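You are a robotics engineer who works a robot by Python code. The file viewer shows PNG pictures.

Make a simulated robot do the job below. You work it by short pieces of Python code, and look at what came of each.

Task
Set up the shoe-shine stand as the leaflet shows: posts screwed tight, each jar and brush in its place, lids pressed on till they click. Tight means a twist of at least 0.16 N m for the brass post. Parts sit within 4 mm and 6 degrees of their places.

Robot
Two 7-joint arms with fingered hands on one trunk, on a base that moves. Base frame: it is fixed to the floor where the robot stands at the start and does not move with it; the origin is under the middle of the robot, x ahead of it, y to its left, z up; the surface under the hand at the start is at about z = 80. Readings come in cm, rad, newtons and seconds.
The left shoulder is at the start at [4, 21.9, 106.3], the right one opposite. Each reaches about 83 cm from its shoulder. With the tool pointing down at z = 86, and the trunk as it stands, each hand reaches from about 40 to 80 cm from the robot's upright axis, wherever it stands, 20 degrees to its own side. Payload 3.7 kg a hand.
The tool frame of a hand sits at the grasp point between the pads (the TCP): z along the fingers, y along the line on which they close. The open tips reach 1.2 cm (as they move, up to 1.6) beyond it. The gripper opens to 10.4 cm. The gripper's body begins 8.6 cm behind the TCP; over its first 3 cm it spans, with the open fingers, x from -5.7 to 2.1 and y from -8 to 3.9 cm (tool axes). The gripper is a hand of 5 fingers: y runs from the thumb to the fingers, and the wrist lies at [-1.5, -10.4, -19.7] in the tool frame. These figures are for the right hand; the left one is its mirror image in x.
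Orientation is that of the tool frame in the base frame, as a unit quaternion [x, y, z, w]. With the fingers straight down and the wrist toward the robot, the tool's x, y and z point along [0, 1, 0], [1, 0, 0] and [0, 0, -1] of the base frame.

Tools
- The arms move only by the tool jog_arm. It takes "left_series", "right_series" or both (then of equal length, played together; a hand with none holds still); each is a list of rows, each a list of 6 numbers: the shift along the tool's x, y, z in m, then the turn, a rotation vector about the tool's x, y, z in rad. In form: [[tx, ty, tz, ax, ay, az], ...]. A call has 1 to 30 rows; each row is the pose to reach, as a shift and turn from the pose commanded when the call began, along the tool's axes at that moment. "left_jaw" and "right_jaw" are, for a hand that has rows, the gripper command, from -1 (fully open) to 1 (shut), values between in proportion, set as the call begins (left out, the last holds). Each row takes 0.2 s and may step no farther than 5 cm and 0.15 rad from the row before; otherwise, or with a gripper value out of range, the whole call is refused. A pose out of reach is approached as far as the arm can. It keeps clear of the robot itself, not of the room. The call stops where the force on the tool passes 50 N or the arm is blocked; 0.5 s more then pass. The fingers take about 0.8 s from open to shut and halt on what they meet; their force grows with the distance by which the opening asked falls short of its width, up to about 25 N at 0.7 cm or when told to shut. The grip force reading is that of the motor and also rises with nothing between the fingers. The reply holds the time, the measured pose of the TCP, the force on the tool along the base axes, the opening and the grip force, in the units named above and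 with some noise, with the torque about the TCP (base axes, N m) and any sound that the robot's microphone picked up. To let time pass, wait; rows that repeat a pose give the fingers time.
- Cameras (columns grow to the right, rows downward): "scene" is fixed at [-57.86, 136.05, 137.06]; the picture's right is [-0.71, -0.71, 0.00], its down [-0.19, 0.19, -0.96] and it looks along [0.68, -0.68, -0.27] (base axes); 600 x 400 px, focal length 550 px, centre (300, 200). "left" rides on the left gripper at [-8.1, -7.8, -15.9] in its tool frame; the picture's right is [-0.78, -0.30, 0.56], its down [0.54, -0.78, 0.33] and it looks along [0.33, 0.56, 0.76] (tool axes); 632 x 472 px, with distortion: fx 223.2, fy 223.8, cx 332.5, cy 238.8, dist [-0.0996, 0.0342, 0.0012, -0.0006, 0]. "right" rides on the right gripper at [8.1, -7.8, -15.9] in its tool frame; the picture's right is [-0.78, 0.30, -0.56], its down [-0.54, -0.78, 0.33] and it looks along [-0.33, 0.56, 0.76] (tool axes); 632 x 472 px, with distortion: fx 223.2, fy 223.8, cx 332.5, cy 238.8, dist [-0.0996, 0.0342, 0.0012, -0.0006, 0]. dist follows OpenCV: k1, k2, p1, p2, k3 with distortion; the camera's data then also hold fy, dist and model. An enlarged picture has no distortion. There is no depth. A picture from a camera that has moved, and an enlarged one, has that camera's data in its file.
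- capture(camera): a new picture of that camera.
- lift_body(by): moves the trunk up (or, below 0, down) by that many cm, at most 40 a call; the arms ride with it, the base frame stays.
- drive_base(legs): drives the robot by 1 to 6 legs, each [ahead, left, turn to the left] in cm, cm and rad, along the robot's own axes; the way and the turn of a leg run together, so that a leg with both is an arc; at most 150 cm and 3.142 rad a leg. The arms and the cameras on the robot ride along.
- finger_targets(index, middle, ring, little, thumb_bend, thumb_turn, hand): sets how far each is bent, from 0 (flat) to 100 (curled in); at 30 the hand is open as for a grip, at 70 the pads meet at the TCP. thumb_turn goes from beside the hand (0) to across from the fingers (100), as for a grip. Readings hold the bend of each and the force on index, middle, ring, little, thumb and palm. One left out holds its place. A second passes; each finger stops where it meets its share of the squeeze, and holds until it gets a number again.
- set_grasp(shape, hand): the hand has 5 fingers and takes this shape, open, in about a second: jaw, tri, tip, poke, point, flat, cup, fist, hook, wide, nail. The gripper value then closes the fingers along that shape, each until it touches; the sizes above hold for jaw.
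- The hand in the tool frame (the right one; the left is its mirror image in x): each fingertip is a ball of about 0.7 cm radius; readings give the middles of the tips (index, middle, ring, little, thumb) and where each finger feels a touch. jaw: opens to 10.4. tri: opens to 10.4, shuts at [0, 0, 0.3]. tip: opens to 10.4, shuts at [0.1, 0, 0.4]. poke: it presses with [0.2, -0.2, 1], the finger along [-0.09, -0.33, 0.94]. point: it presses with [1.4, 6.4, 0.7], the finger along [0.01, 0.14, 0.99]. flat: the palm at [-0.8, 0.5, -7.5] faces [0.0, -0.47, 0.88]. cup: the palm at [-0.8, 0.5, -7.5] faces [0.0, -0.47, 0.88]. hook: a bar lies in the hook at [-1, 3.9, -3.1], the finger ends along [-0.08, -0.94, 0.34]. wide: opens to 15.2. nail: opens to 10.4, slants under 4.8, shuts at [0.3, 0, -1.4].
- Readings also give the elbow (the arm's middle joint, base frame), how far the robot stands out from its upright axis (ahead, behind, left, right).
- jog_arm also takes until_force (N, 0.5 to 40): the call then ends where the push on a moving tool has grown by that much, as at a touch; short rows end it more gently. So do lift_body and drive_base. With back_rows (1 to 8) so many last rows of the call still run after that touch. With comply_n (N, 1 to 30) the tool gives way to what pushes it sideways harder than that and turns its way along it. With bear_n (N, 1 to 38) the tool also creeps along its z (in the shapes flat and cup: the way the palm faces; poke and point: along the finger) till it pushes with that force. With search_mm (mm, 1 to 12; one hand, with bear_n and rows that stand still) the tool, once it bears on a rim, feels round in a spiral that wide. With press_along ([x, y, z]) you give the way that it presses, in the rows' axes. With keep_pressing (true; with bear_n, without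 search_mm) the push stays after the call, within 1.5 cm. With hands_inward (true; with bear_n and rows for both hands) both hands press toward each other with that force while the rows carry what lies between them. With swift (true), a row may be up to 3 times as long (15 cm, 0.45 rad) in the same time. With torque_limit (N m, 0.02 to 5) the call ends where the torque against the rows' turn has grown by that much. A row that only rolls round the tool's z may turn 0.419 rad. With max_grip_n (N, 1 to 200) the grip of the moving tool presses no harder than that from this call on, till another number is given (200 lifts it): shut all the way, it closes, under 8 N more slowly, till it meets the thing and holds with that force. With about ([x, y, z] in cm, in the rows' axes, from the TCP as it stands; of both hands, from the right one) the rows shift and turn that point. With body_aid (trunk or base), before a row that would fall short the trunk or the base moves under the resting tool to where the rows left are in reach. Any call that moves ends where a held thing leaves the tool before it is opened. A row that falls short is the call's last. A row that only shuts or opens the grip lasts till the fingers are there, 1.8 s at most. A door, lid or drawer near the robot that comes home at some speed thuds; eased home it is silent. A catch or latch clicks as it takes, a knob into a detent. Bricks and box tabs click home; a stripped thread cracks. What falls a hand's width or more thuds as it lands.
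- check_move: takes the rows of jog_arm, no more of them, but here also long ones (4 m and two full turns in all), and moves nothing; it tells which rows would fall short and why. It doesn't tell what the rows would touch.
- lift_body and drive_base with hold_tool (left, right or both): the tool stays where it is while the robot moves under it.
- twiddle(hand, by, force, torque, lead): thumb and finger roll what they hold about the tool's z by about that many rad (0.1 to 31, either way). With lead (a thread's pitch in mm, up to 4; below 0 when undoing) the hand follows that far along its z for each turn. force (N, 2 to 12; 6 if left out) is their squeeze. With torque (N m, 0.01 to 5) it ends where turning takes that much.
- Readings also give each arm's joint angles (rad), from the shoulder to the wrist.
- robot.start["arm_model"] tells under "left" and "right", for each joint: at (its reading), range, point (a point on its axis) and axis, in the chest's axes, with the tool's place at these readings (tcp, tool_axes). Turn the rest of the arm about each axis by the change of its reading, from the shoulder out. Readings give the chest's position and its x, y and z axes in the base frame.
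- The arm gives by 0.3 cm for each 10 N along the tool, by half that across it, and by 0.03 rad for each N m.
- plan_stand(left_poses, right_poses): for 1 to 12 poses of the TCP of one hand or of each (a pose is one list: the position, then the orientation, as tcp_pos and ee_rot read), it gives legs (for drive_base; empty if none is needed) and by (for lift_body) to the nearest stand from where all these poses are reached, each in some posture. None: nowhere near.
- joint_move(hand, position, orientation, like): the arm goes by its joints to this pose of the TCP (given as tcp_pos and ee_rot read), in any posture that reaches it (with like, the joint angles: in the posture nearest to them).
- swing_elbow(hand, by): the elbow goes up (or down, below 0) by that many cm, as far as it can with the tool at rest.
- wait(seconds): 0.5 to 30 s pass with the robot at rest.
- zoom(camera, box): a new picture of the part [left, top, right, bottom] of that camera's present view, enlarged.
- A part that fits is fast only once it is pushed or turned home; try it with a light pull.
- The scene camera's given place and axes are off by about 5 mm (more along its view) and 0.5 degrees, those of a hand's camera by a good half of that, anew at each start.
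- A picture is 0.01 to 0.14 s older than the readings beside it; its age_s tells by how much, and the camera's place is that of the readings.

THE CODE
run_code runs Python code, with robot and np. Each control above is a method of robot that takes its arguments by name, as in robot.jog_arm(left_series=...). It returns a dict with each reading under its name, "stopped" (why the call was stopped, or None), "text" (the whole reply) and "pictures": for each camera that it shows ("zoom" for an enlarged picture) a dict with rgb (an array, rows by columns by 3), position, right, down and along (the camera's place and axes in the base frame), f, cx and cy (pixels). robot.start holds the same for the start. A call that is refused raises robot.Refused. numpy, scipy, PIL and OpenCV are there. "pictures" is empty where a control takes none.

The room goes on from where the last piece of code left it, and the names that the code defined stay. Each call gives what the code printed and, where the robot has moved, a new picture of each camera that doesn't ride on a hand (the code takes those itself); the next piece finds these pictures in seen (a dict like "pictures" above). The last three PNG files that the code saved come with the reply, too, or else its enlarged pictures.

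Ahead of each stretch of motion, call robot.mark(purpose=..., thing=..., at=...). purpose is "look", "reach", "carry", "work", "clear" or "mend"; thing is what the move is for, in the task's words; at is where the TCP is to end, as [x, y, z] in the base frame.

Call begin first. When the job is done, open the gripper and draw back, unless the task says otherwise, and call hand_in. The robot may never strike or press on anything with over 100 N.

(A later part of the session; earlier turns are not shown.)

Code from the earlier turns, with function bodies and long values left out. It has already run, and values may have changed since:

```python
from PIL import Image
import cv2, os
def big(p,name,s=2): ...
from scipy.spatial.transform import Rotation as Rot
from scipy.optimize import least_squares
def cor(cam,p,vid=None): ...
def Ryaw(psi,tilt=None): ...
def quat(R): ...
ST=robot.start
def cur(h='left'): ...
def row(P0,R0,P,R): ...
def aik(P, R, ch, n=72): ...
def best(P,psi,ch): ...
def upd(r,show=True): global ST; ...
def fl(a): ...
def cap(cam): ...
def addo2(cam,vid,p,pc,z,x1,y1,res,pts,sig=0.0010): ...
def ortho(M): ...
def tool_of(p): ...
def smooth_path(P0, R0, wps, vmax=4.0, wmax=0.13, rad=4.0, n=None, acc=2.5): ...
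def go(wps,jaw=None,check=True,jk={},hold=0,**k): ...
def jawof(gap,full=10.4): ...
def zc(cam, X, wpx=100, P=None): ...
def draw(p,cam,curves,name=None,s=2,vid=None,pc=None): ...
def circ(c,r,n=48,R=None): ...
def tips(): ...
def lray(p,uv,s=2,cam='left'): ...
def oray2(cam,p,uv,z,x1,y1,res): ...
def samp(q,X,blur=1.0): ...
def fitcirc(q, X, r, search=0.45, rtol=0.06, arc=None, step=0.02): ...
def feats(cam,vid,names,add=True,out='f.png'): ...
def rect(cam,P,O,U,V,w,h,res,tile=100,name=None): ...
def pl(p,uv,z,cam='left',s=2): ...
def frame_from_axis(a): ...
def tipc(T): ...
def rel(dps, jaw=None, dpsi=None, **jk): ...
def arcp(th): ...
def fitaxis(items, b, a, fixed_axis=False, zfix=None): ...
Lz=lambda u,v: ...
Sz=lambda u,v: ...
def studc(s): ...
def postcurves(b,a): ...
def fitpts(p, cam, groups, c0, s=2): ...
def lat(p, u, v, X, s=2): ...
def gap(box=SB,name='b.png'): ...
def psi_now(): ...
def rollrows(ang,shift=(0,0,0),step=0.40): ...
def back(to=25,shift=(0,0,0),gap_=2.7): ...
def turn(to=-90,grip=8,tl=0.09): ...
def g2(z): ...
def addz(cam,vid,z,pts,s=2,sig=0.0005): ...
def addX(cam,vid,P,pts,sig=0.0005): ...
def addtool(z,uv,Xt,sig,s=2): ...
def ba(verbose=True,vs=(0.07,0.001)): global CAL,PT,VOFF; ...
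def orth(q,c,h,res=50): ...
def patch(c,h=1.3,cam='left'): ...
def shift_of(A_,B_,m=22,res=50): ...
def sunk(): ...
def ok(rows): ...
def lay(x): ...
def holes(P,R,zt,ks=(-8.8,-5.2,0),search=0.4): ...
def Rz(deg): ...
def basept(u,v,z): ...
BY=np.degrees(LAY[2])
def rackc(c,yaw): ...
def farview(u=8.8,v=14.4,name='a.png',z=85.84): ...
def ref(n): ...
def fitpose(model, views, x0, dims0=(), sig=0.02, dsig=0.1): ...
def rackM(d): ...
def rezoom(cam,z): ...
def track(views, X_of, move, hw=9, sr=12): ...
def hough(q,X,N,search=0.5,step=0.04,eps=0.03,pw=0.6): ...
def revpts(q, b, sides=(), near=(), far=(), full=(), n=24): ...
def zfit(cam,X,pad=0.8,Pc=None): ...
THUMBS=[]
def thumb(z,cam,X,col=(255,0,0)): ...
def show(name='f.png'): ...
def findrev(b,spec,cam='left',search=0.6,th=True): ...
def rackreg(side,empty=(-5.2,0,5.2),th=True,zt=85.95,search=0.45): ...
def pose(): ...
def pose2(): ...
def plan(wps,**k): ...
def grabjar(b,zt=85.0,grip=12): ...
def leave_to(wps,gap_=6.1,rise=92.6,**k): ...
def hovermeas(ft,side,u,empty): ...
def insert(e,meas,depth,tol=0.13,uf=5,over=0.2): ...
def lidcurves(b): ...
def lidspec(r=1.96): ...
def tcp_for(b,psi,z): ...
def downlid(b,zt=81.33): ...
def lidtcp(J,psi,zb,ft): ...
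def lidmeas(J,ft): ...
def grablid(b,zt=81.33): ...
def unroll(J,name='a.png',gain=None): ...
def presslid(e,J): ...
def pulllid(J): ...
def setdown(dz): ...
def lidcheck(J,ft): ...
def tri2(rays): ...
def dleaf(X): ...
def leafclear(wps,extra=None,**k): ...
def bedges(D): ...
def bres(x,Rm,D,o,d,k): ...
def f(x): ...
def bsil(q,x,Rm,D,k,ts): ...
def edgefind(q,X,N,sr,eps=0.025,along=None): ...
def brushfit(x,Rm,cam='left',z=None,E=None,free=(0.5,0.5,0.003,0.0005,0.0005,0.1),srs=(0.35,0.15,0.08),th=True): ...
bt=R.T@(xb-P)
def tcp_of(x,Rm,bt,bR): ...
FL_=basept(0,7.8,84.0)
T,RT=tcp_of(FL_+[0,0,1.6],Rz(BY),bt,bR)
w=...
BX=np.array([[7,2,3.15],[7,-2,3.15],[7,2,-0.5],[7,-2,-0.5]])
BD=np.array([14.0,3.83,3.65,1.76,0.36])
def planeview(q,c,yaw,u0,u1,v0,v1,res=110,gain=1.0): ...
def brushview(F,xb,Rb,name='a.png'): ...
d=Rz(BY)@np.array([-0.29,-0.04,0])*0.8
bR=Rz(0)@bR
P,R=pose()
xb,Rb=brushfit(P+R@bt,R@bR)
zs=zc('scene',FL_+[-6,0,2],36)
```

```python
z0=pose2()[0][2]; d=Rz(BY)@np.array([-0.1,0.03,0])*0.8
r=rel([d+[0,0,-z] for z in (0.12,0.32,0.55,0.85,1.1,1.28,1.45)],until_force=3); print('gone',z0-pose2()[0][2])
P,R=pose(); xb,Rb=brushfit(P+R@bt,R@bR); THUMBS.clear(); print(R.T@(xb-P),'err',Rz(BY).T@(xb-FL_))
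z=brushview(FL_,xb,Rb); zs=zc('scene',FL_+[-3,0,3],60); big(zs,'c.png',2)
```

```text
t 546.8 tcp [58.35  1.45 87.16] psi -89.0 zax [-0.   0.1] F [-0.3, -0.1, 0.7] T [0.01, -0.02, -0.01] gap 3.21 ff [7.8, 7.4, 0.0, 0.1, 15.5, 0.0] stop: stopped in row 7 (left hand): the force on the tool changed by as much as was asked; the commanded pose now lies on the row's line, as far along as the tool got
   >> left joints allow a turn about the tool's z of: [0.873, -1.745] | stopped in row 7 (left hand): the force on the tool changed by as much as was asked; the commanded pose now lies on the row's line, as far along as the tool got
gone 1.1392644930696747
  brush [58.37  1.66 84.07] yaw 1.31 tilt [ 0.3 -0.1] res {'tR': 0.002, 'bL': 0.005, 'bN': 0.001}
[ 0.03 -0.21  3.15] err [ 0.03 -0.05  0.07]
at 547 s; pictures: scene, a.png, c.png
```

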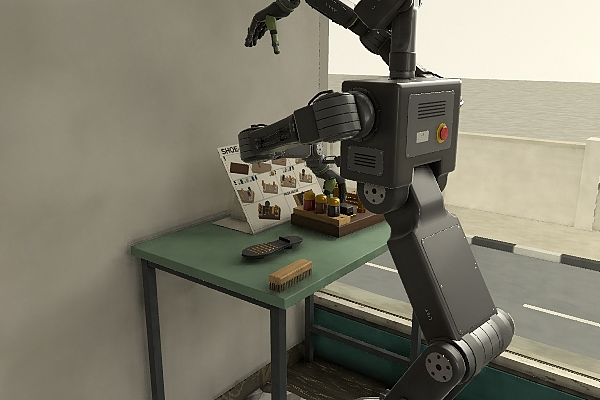

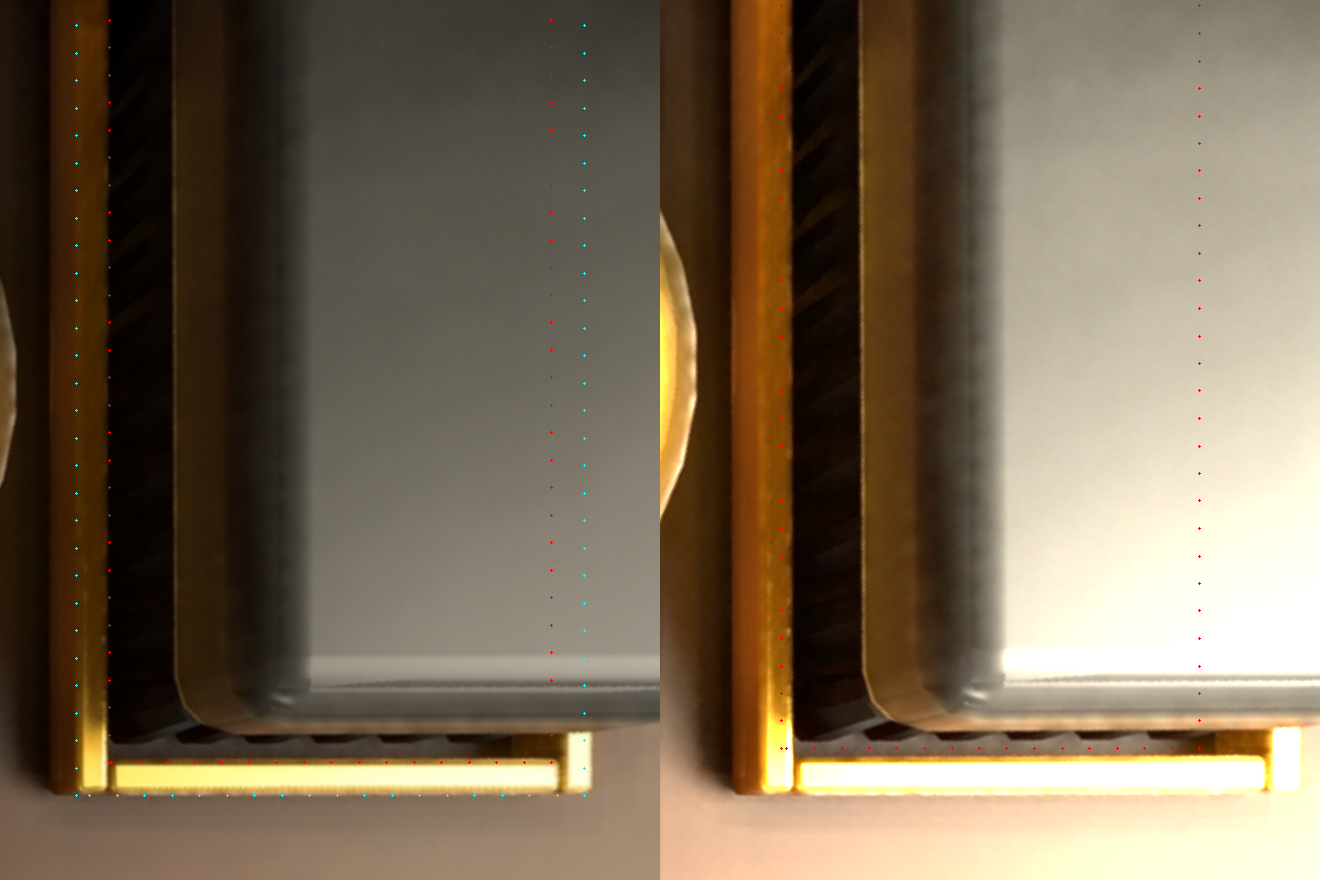

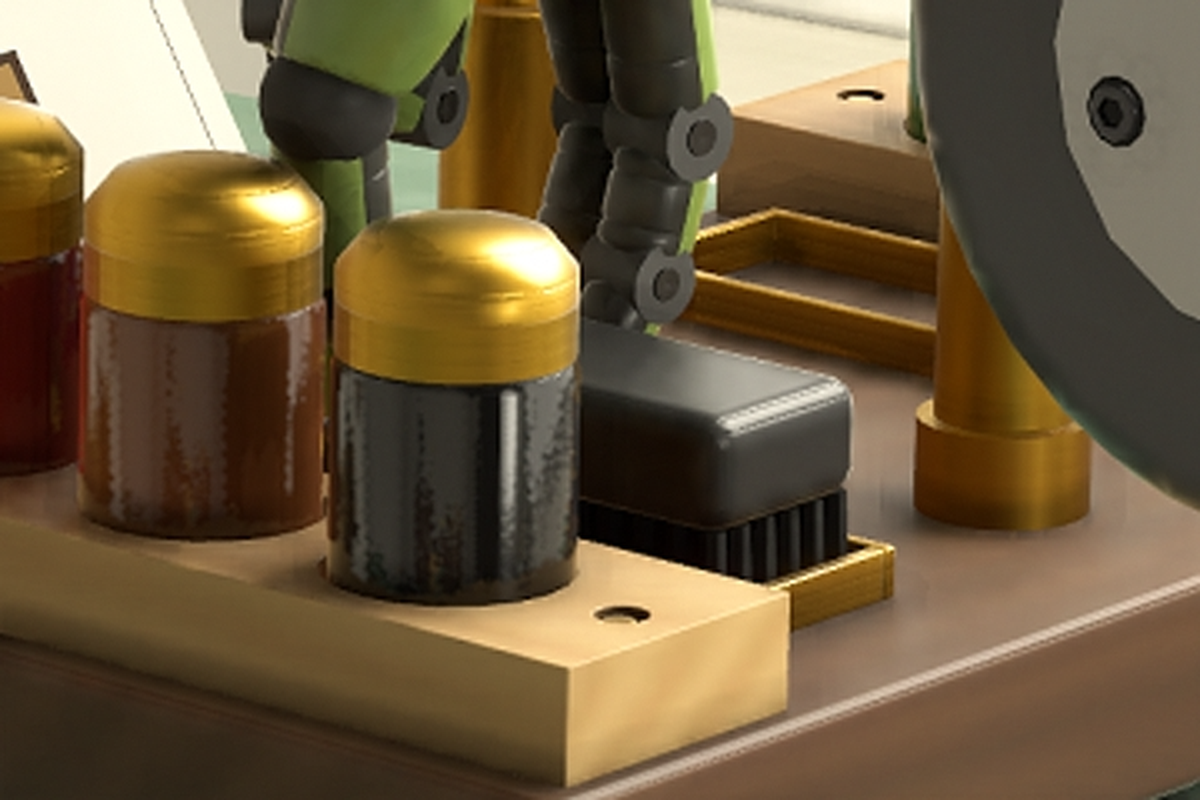

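```python
P,R=pose()
for nm,uv in (('mid joint',(701,137)),('mid outer',(733,135)),('dist joint',(665,285)),('dist outer',(694,283)),('prox outer',(712,10))):
    o_,d_=lray(zs,uv,cam='scene'); ot=R.T@(o_-P); dt=R.T@d_
    print(nm,[np.round(ot+dt*(x_-ot[0])/dt[0],2) for x_ in (-1.5,-1.75)])
def Rtilt(psi,t): return Ryaw(psi)@Rot.from_euler('x',t,degrees=True).as_matrix()
print(Rtilt(-88.6,13)@np.array([1.5,-10.4,-19.7]),Rtilt(-88.6,-13)@np.array([1.5,-10.4,-19.7]))
z1=zc('scene',[35.1,44.8,82],66); big(z1,'a.png',2); ZT=z1
```

```text
mid joint [array([-1.5 ,  4.05, -3.18]), array([-1.75,  3.74, -3.29])]
mid outer [array([-1.5 ,  4.91, -3.06]), array([-1.75,  4.6 , -3.16])]
dist joint [array([-1.5 ,  3.19, -0.77]), array([-1.75,  2.88, -0.88])]
dist outer [array([-1.5 ,  3.97, -0.65]), array([-1.75,  3.66, -0.76])]
prox outer [array([-1.5 ,  4.26, -5.35]), array([-1.75,  3.94, -5.45])]
[ 1.36  5.74 21.53] [ 1.14 14.6  16.86]
at 547 s; pictures: a.png
```

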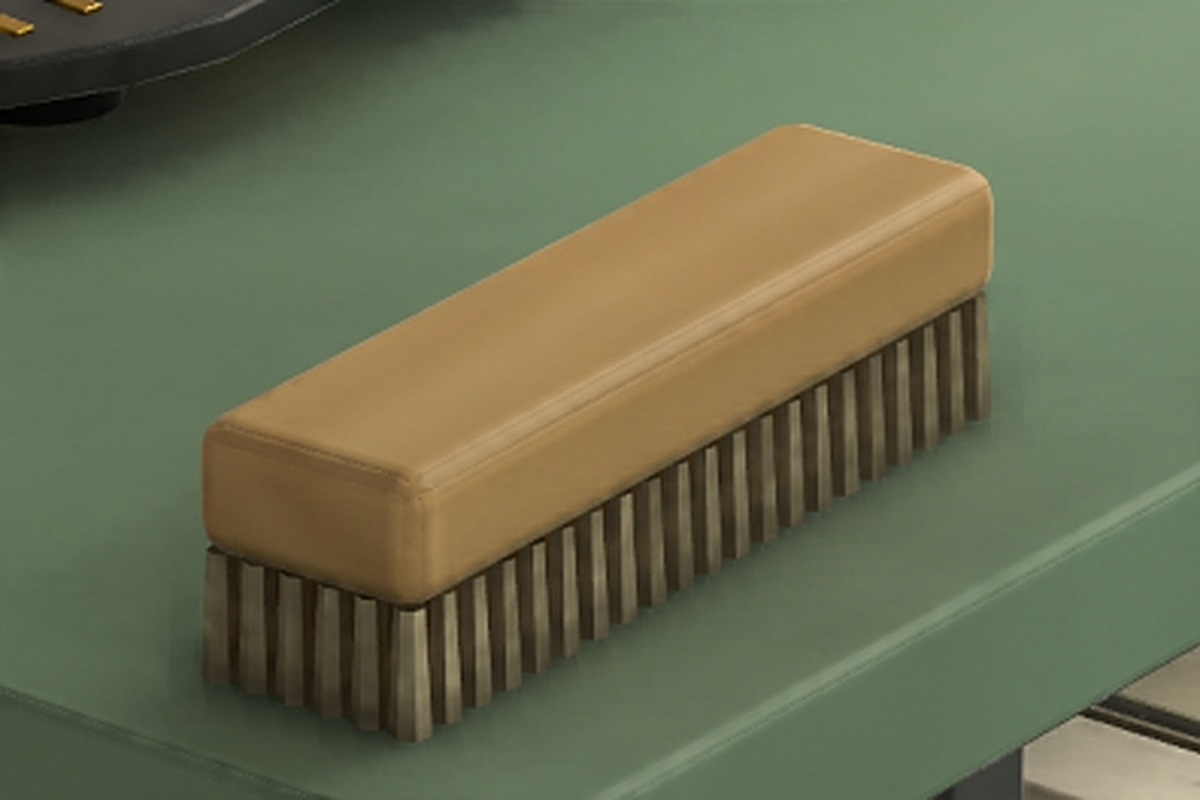

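```python
obs=[('scene',ZT,{'tR':[(240,408),(500,272),(770,132)],'tN':[(820,126),(965,167)],'vFR':[(202,480)],'vNL':[(994,230)],'bL':[(440,594),(700,447),(970,295)],'bF':[(230,552),(390,601)]})]
def f(x):
    out=[]
    for i,(cam,z,pts) in enumerate(obs):
        for k,l in pts.items():
            for uv in l: o,d=lray(z,uv,cam=cam); out.append(bres(np.r_[x[:2],80],Rz(x[2]),BD,o,d,k)/0.02)
    return np.array(out)
o=least_squares(f,[35.1,44.8,99.7],loss='soft_l1'); print(o.x,np.round(o.fun,1)); TB=np.r_[o.x[:2],80]; TY=o.x[2]
poses={'tanpick':(TB+[0,0,3.1],Rtilt(TY-90,-11)),'tanup':(TB+[3,0,9],Rtilt(TY-90,-11)),'tanput':(basept(0,-7.8,87.1),Rtilt(-88.6,-11)),'tanover':(basept(0,-7.8,98),Rtilt(-88.6,-11)),'frpick':(np.array([53.6,33,82.3]),Ryaw(0)),'frput':(basept(-1.5,0,93.5),Ryaw(-88.6))}
for c in ([12,0,122.3],[12,5,122.3],[12,10,122.3],[15,5,122.3],[15,10,122.3],[18.7,5,122.3],[18.7,10,122.3],[9,10,122.3],[9,15,122.3]):
    print(c,{k:round(float(best(v[0],v[1],c)[0]),2) for k,v in poses.items()})
```

```text
[34.97 44.72 99.63] [-0.6 -0.1 -0.5  2.6  0.1  0.3  0.5  0.2 -0.8 -1.6  0.3  1.1]
[12, 0, 122.3] {'tanpick': 0.42, 'tanup': 0.31, 'tanput': 0.56, 'tanover': 0.61, 'frpick': 0.61, 'frput': 0.75}
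[12, 5, 122.3] {'tanpick': 0.3, 'tanup': 0.17, 'tanput': 0.41, 'tanover': 0.46, 'frpick': 0.55, 'frput': 0.6}
[12, 10, 122.3] {'tanpick': 0.2, 'tanup': -1.0, 'tanput': 0.23, 'tanover': 0.29, 'frpick': 0.52, 'frput': 0.45}
[15, 5, 122.3] {'tanpick': 0.28, 'tanup': 0.14, 'tanput': 0.45, 'tanover': 0.5, 'frpick': 0.46, 'frput': 0.64}
[15, 10, 122.3] {'tanpick': 0.18, 'tanup': -1.0, 'tanput': 0.29, 'tanover': 0.34, 'frpick': 0.43, 'frput': 0.48}
[18.7, 5, 122.3] {'tanpick': 0.28, 'tanup': 0.12, 'tanput': 0.5, 'tanover': 0.53, 'frpick': 0.36, 'frput': 0.67}
[18.7, 10, 122.3] {'tanpick': 0.18, 'tanup': -1.0, 'tanput': 0.34, 'tanover': 0.37, 'frpick': 0.33, 'frput': 0.51}
[9, 10, 122.3] {'tanpick': 0.21, 'tanup': 0.1, 'tanput': 0.13, 'tanover': 0.23, 'frpick': 0.62, 'frput': 0.4}
[9, 15, 122.3] {'tanpick': 0.16, 'tanup': -1.0, 'tanput': -1.0, 'tanover': -0.01, 'frpick': 0.62, 'frput': 0.23}
at 547 s; pictures: none, as the robot has not moved
```

```python
RTB=Rtilt(TY-90,-11); 
robot.mark(purpose='clear',thing='black brush',at=[51,18,96.5])
P,R=pose2(); rows,path=plan([([P[0],P[1]-0.1,96.6],R,2.5),(np.array([51.0,18.0,96.5]),-62)],vmax=3.6,acc=1.8)
upd(robot.jog_arm(left_series=ok([[0,0,0,0,0,0]]*2+rows),left_jaw=jawof(4.5)))
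robot.mark(purpose='reach',thing='tan brush',at=fl(TB+[0,0,3.1]))
r=upd(robot.drive_base(legs=[[-6.0,-20.5,0.0]],hold_tool='left')); print(r['robot x, y, heading'],r['chest position'])
big(cap('left'),'a.png',2); zs=zc('scene',basept(0,0,87),140); big(zs,'b.png',2)
```

```text
t 550.7 tcp [50.82 18.13 96.33] psi -61.6 zax [0. 0.] F [-0.6, 0.0, -0.2] T [-0.02, -0.01, 0.01] gap 4.48 ff [0.1, 0.1, 0.1, 0.0, 0.1, 0.0] stop: None
   >> left joints allow a turn about the tool's z of: [3.665, -2.094]
t 555.8 tcp [50.8  18.15 96.28] psi -61.5 zax [ 0.  -0.1] F [-0.6, -0.5, -0.1] T [0.01, 0.02, 0.02] gap 4.48 ff [0.0, 0.1, 0.1, 0.0, 0.0, 0.1] stop: None
[12.52, 0.26, -0.006] [12.62, 0.02, 122.54]
at 556 s; pictures: scene, a.png, b.png
```

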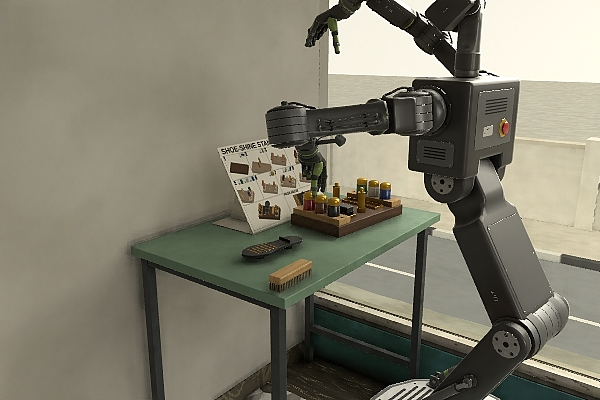

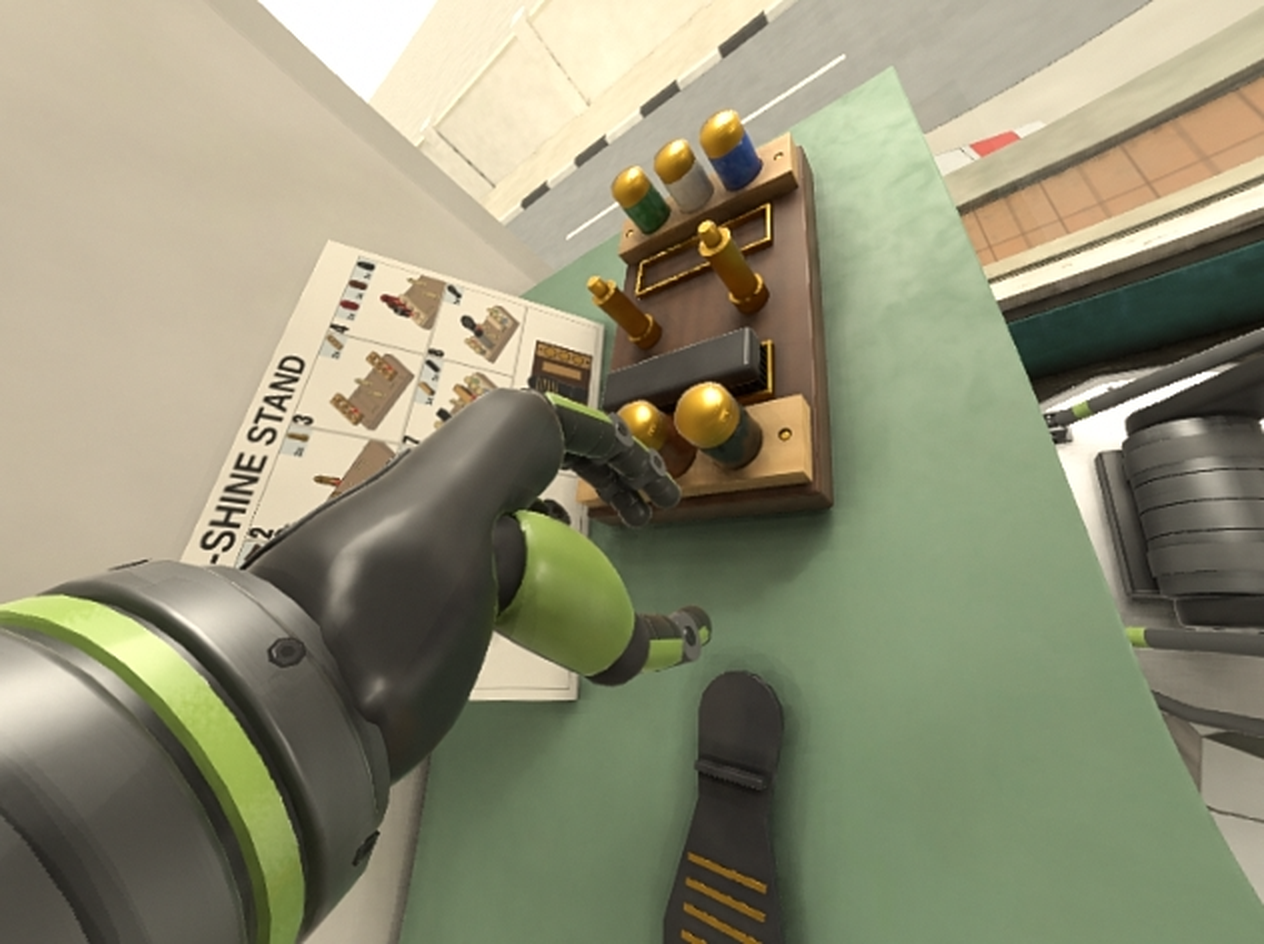

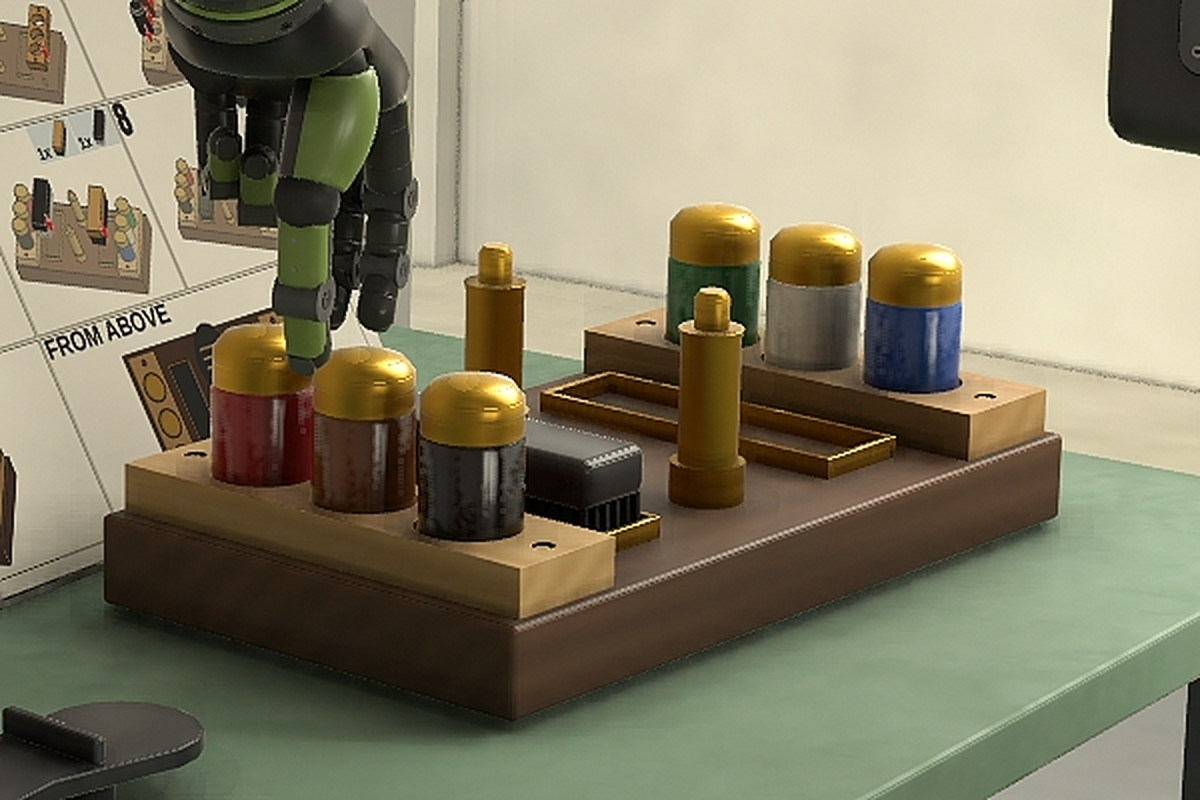

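```python
FRV=dict(l1=zc('left',[53.6,31,82],200),s1=zc('scene',[53.6,34.5,82],72),r1=zc('right',[53.6,34.5,82],200))
def tcpg(C,Rt): return C-Rt@np.array([0,-0.15,0.35])
TG=tcpg(TB+[0,0,2.74],RTB); print(TG)
w=[(TG+[1.8,-2.5,6.5],RTB,3.0),(TG+[0,0,2.8],RTB)]
rows,path=plan(w+[(TG,RTB)],vmax=3.6,acc=1.8); print(len(rows)); ok(rows)
go(w,jaw=jawof(6.2),vmax=3.6,acc=1.8); print(ST['left_joint angles'],ST['left_elbow'])
HANDE={'tR':(-6.3,0.5,22),'bL':(-6.3,-2.0,14),'bN':(-1.4,1.4,8)}
xb,Rb=brushfit(TB,Rz(TY)); Image.fromarray(cv2.resize(THUMBS.pop(),None,fx=2,fy=2)).save('a.png'); big(cap('left'),'b.png',2)
```

```text
[35.05 44.74 83.11]
13
t 559.1 tcp [34.93 44.78 86.  ] psi 9.6 zax [10.9  1.8] F [-0.4, 0.0, -0.6] T [0.02, -0.04, 0.0] gap 6.15 ff [0.0, 0.0, 0.0, 0.0, 0.1, 0.0] stop: None
   >> left joints allow a turn about the tool's z of: [4.887, -0.349]
[1.642, 2.307, -2.423, 2.276, 0.082, -0.333, 1.066] [-3.88, 46.25, 119.43]
  brush [34.86 44.69 80.1 ] yaw 99.49 tilt [-0.  0.] res {'tR': 0.0, 'bL': 0.002, 'bN': -0.003}
at 559 s; pictures: scene, a.png, b.png
```

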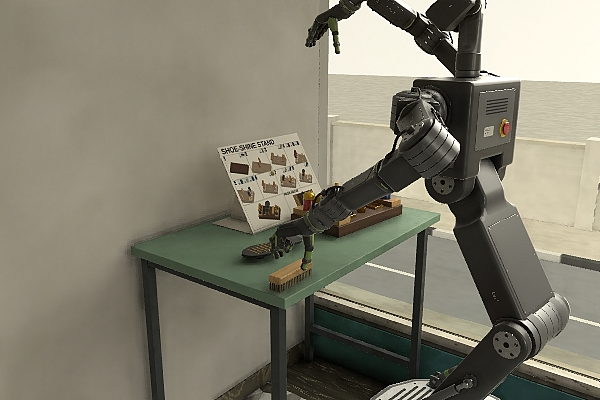

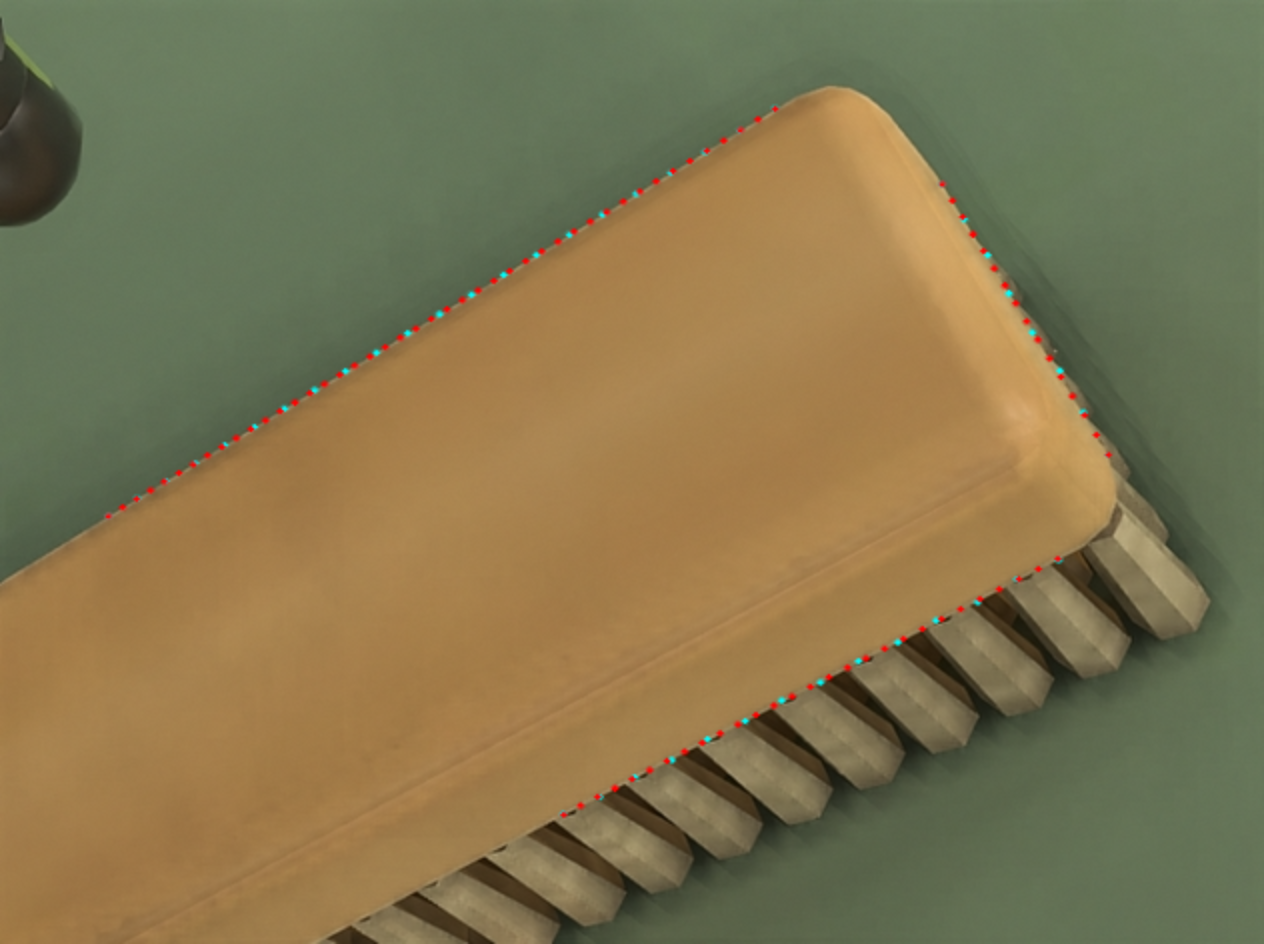

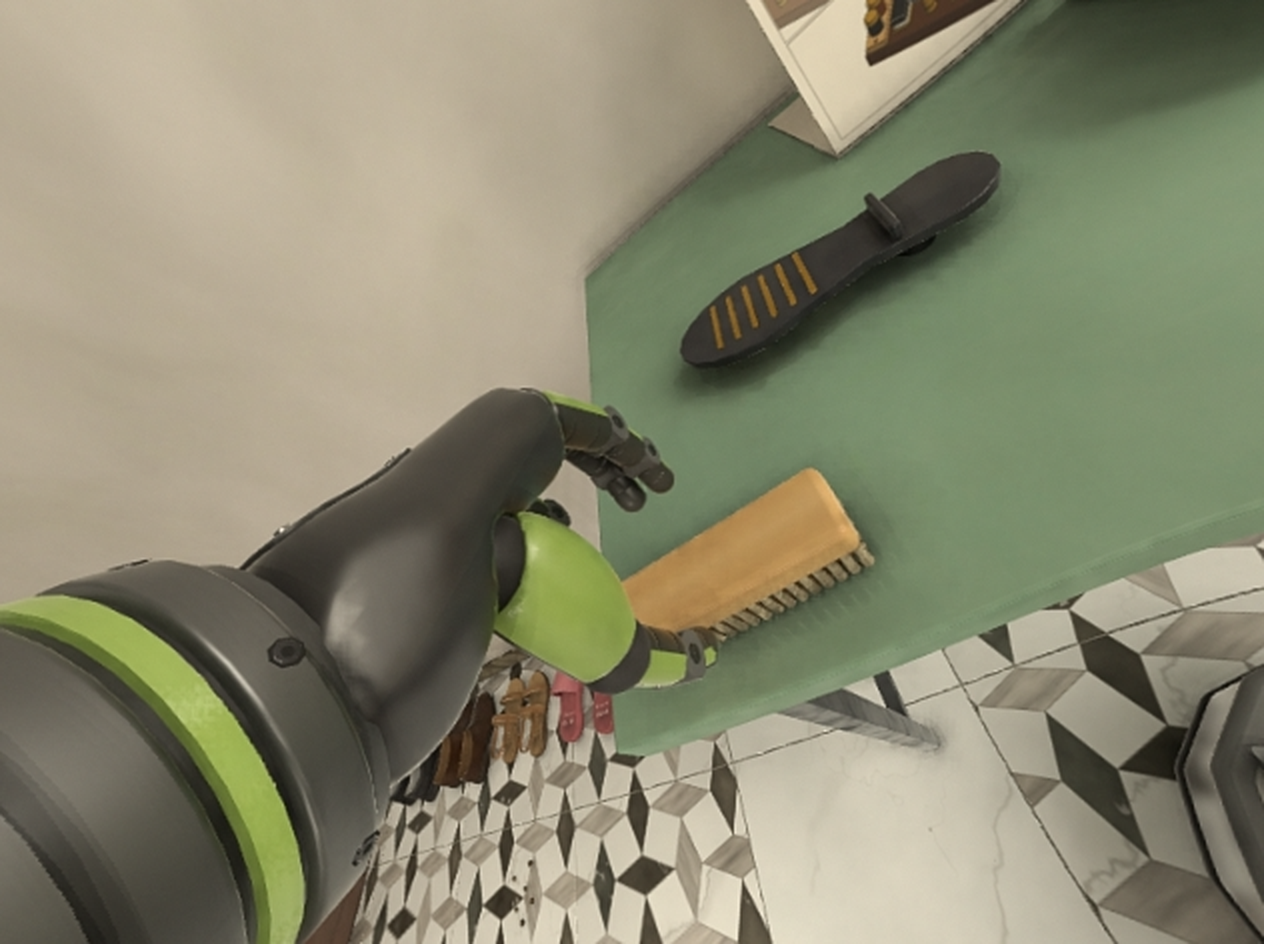

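```python
FRV['l2']=zc('left',[53.6,34.5,81.5],190)
P,R=pose(); z0=pose2()[0][2]; T=tcpg(np.r_[xb[:2]+[0.03,0],82.76],R); d=np.r_[T[:2]-P[:2],0]*0.85; dz=T[2]-z0; print(d,dz)
rel([d*.7+[0,0,dz*.25],d+[0,0,dz*.6],d+[0,0,dz*.88],d+[0,0,dz]])
FRV['l3']=zc('left',[53.6,34.5,81.5],190)
upd(robot.jog_arm(left_series=[[0]*6]*2,left_jaw=1.0,max_grip_n=16)); print(ST.get('left_touch'),ST['left_fingertips'])
HANDE={'tR':(-6.3,-0.5,22),'bL':(-6.3,-2.0,14),'bN':(-1.4,1.4,8)}
xb,Rb=brushfit(np.r_[xb[:2],80],Rb); Image.fromarray(cv2.resize(THUMBS.pop(),None,fx=2,fy=2)).save('a.png'); P,R=pose(); print(P,R.T@(xb-P))
zs=zc('scene',TB+[0,0,4],70); big(zs,'b.png',2)
```

```text
[ 0.13 -0.04  0.  ] -2.8615421462310024
t 560.3 tcp [35.19 44.67 83.02] psi 9.6 zax [10.8  1.8] F [-0.1, -0.2, 0.6] T [-0.02, -0.01, 0.04] gap 6.15 ff [0.0, 0.1, 0.0, 0.0, 0.0, 0.0] stop: None
   >> left joints allow a turn about the tool's z of: [4.887, 0.0]
t 562.0 tcp [35.19 44.68 83.02] psi 9.6 zax [10.8  1.8] F [-0.1, -0.9, 1.2] T [0.0, -0.01, -0.02] gap 3.53 ff [7.8, 6.0, 0.0, 0.0, 13.8, 0.0] stop: None
   >> left joints allow a turn about the tool's z of: [4.887, 0.0]
[[-0.79, 1.92, 0.31], [0.83, 1.88, 0.2], None, None, [-0.03, -2.11, 0.27]] [[-0.81, 2.32, 0.39], [0.93, 2.36, 0.32], [2.48, -0.64, -5.95], [3.63, -0.82, -6.51], [0.02, -2.64, 0.36]]
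  brush [35.19 44.78 80.  ] yaw 98.90 tilt [-0.  0.] res {'tR': 0.005, 'bL': 0.039, 'bN': -0.016}
[35.16 44.66 83.1 ] [ 0.11 -0.55  3.05]
at 562 s; pictures: scene, a.png, b.png
```

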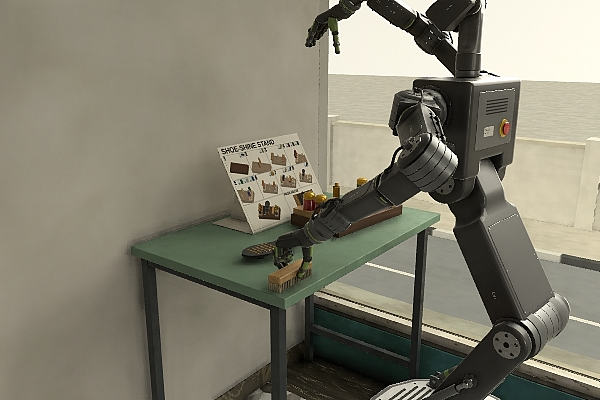

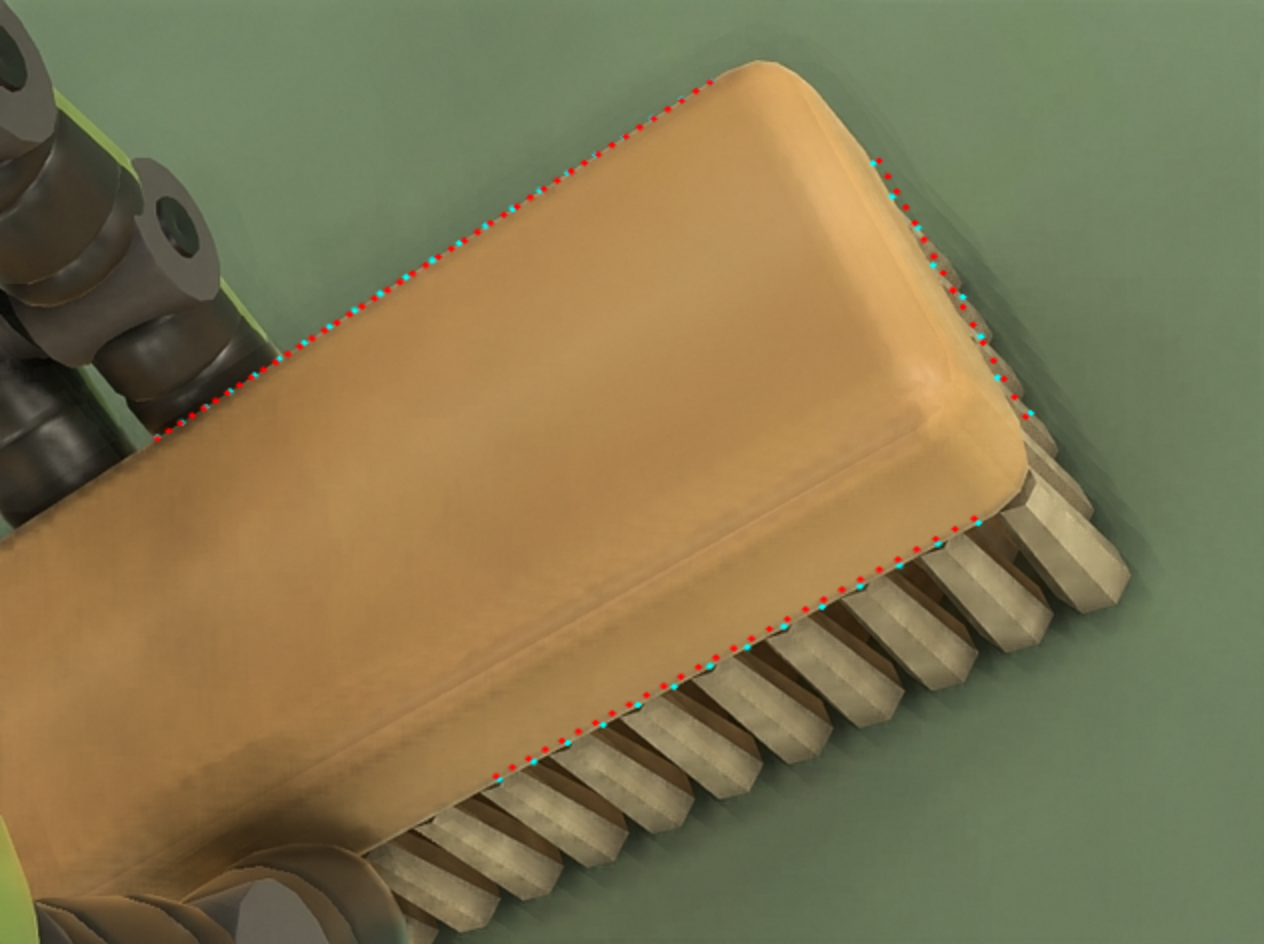

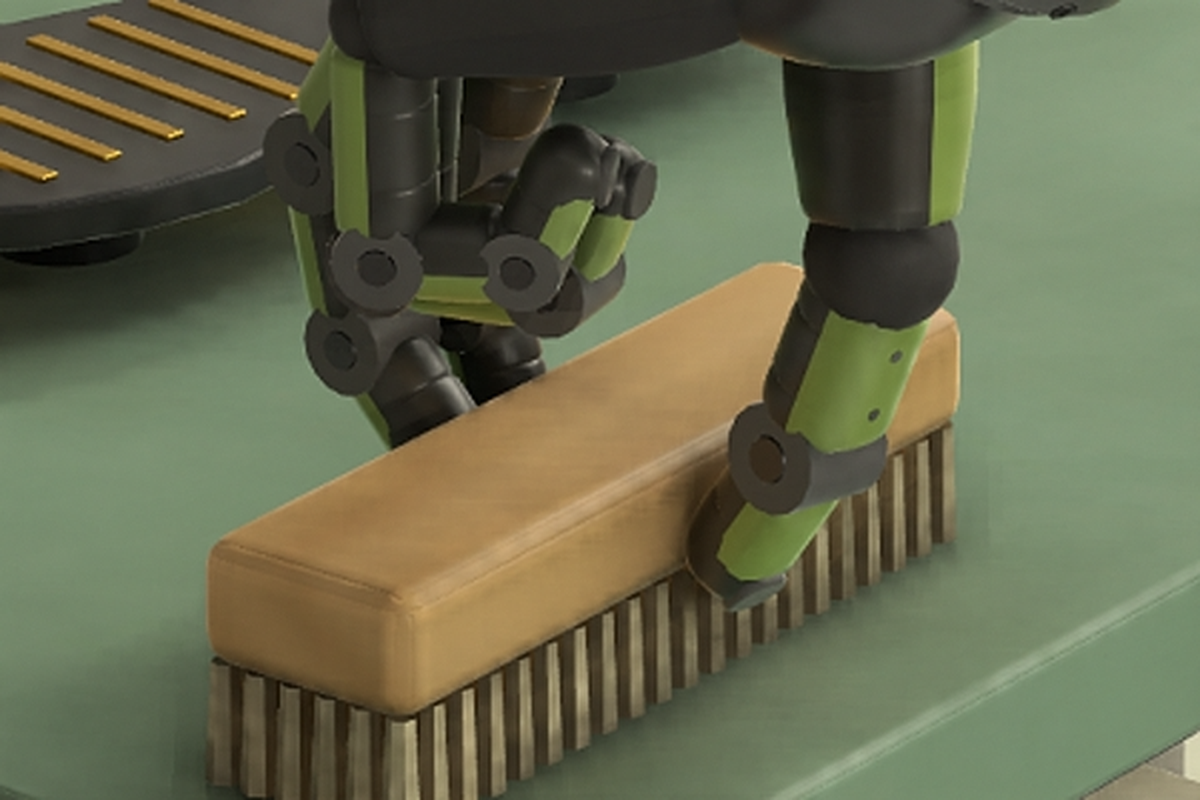

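```python
xb,Rb=brushfit(np.r_[xb[:2],80.08],Rb,free=(0.5,0.5,0.01,0.0005,0.0005,0.1),th=False); P,R=pose(); bt=R.T@(xb-P); bR=R.T@Rb; print(bt)
FR_=basept(0,-7.8,84.0); T,RT=tcp_of(FR_+[0,0.2,2.0],Rz(BY),bt,bR); print(T,np.degrees(np.arctan2(RT[1,1],RT[0,1])),RT[:,2])
P,R=pose2()
w=[(P+[1.2,-1.5,4.5],R,2.5),(np.array([46.0,25.0,98.0]),Rtilt(-25,-11),8.0),(np.r_[T[:2]+[0,0.6],98.0],RT,3.0),(T+[0,0.2,1.6],RT,1.0),(T,RT)]
rows,path=plan(w,vmax=4.2,acc=1.7); print(len(rows))
cs=np.array([[a,b_,0] for a in (-7,0,7) for b_ in (-1.9,1.9)])
obst=[(basept(u,s*14.4,0),2.0,91.9) for u in (-5.2,0,5.2) for s in (1,-1)]+[(basept(u,0,0),1.2,92.5) for u in (-5.5,5.5)]
def obsclear(path,pts):
    m=99
    for P_,R_ in path:
        X=P_+pts@R_.T
        for c,r_,h in obst: m=min(m,np.hypot(np.maximum(np.linalg.norm(X[:,:2]-c[:2],axis=1)-r_,0),np.maximum(X[:,2]-h,0)).min())
    return m
cs=np.array([[a,b_,0] for a in np.linspace(-7,7,15) for b_ in (-1.9,0,1.9)])
print('brush clearance',obsclear(path,bt+cs@bR.T)); assert obsclear(path,bt+cs@bR.T)>1.5
robot.mark(purpose='carry',thing='tan brush',at=fl(T-[0,0.2,2.0]))
go(w,vmax=4.2,acc=1.7); print(ST.get('left_touch'))
P,R=pose(); xb,Rb=brushfit(P+R@bt,R@bR); Image.fromarray(cv2.resize(THUMBS.pop(),None,fx=2,fy=2)).save('b.png'); print(R.T@(xb-P),'err',Rz(BY).T@(xb-FR_))
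z=brushview(FR_,xb,Rb); zs=zc('scene',FR_+[0,0,3.5],66); big(zs,'c.png',2)
```

```text
brush [35.05 44.79 80.15] yaw 98.96 tilt [-0.  0.] res {'tR': 0.001, 'bL': 0.002, 'bN': 0.003}
[ 0.15 -0.66  2.88]
[ 58.59 -13.79  88.95] -87.90766254964122 [ 0.01 -0.19 -0.98]
20
brush clearance 2.5502283311117395
left hand would fall short: row 5, 6, 7, 8, 9, 10, 11 (row 5: joint 4 at its end (1 is at the shoulder); short by 2.1 cm and 0.052 rad; another posture of the arm reaches the last pose; with body_aid the robot looks for a place from which the rows are in reach)
left fingertips at the last pose, as now bent (base frame): [[57.9, -16.2, 88.8], [59.6, -16.2, 89.0], [61.0, -11.9, 94.5], [62.1, -11.7, 95.1], [58.5, -11.3, 88.0]]
Traceback (most recent call last):
  File "code147", line 17, in <module>
    go(w,vmax=4.2,acc=1.7); print(ST.get('left_touch'))
    ~~^^^^^^^^^^^^^^^^^^^^
  File "code21", line 32, in go
    if 'short' in t.split('\n')[0] and 'would fall short' in t: print(t); raise RuntimeError('short')
                                                                          ^^^^^^^^^^^^^^^^^^^^^^^^^^^
RuntimeError: short
at 562 s; pictures: scene, 1536_zoom.png
```

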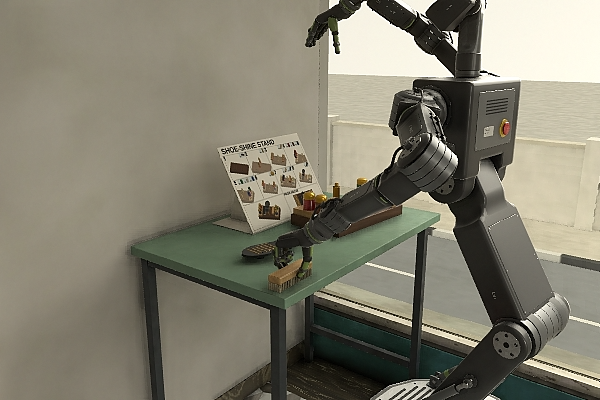

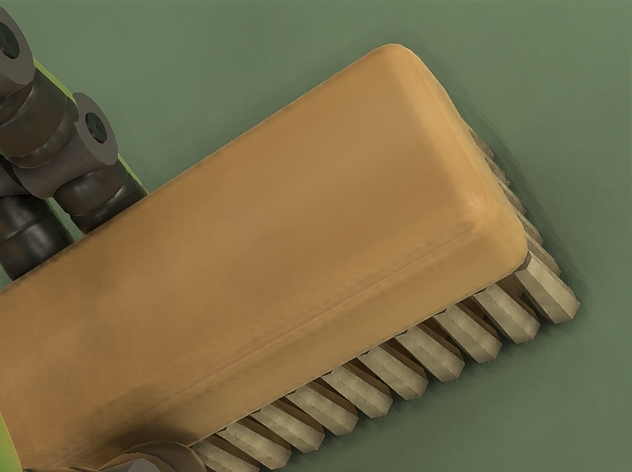

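```python
P,R=pose2()
w=[(P+[2.2,0,4.5],R,2.5),(np.array([53.0,38.0,93.5]),Rtilt(-18,-11),8.0),(np.array([58.0,20.0,98.0]),Rtilt(-52,-11),6.0),(np.r_[T[:2]+[0,0.6],98.0],RT,3.0),(T+[0,0.2,1.6],RT,1.0),(T,RT)]
rows,path=plan(w,vmax=4.2,acc=1.7); print(len(rows))
print('brush clearance',obsclear(path,bt+cs@bR.T)); assert obsclear(path,bt+cs@bR.T)>1.5; assert leafclear(w,bt+cs[[0,2,-3,-1]]@bR.T,vmax=4.2,acc=1.7)>3
print([(np.round(p_+r_@bt,1)) for p_,r_ in path[:8]])
go(w,vmax=4.2,acc=1.7); print(ST.get('left_touch'))
P,R=pose(); xb,Rb=brushfit(P+R@bt,R@bR); Image.fromarray(cv2.resize(THUMBS.pop(),None,fx=2,fy=2)).save('b.png'); print(R.T@(xb-P),'err',Rz(BY).T@(xb-FR_))
z=brushview(FR_,xb,Rb); zs=zc('scene',FR_+[0,0,3.5],66); big(zs,'c.png',2)
```

```text
21
brush clearance 2.549945465841546
leaflet clearance [17.9 20.3 23.9 31.6 30.9 24.7 17.7 22.2 17.  17.7 20.5 23.4 11.  10.7] rows 21
[array([35.9, 44.8, 81.9]), array([38.5, 44.2, 85. ]), array([42.2, 42.7, 86.5]), array([45.8, 41.2, 87.8]), array([49.3, 39.3, 89.2]), array([52.1, 36.6, 90.6]), array([54.1, 33.3, 91.7]), array([55.4, 29.5, 92.7])]
t 567.4 tcp [ 58.7  -13.87  88.9 ] psi -87.8 zax [  0.7 -11.1] F [0.4, -0.1, -0.7] T [0.01, 0.0, -0.03] gap 3.33 ff [7.5, 6.8, 0.0, 0.1, 14.1, 0.0] stop: None
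   >> left joints allow a turn about the tool's z of: [1.047, -0.175]
[[-0.8, 1.81, 0.29], [0.94, 1.84, 0.27], None, None, [0.03, -2.08, 0.35]]
  brush [ 58.71 -13.76  85.95] yaw 1.96 tilt [-0.1  0.1] res {'tR': 0.006, 'bL': 0.016, 'bN': -0.004}
[ 0.16 -0.72  2.86] err [-0.02  0.14  1.95]
at 567 s; pictures: scene, b.png, a.png, c.png
```

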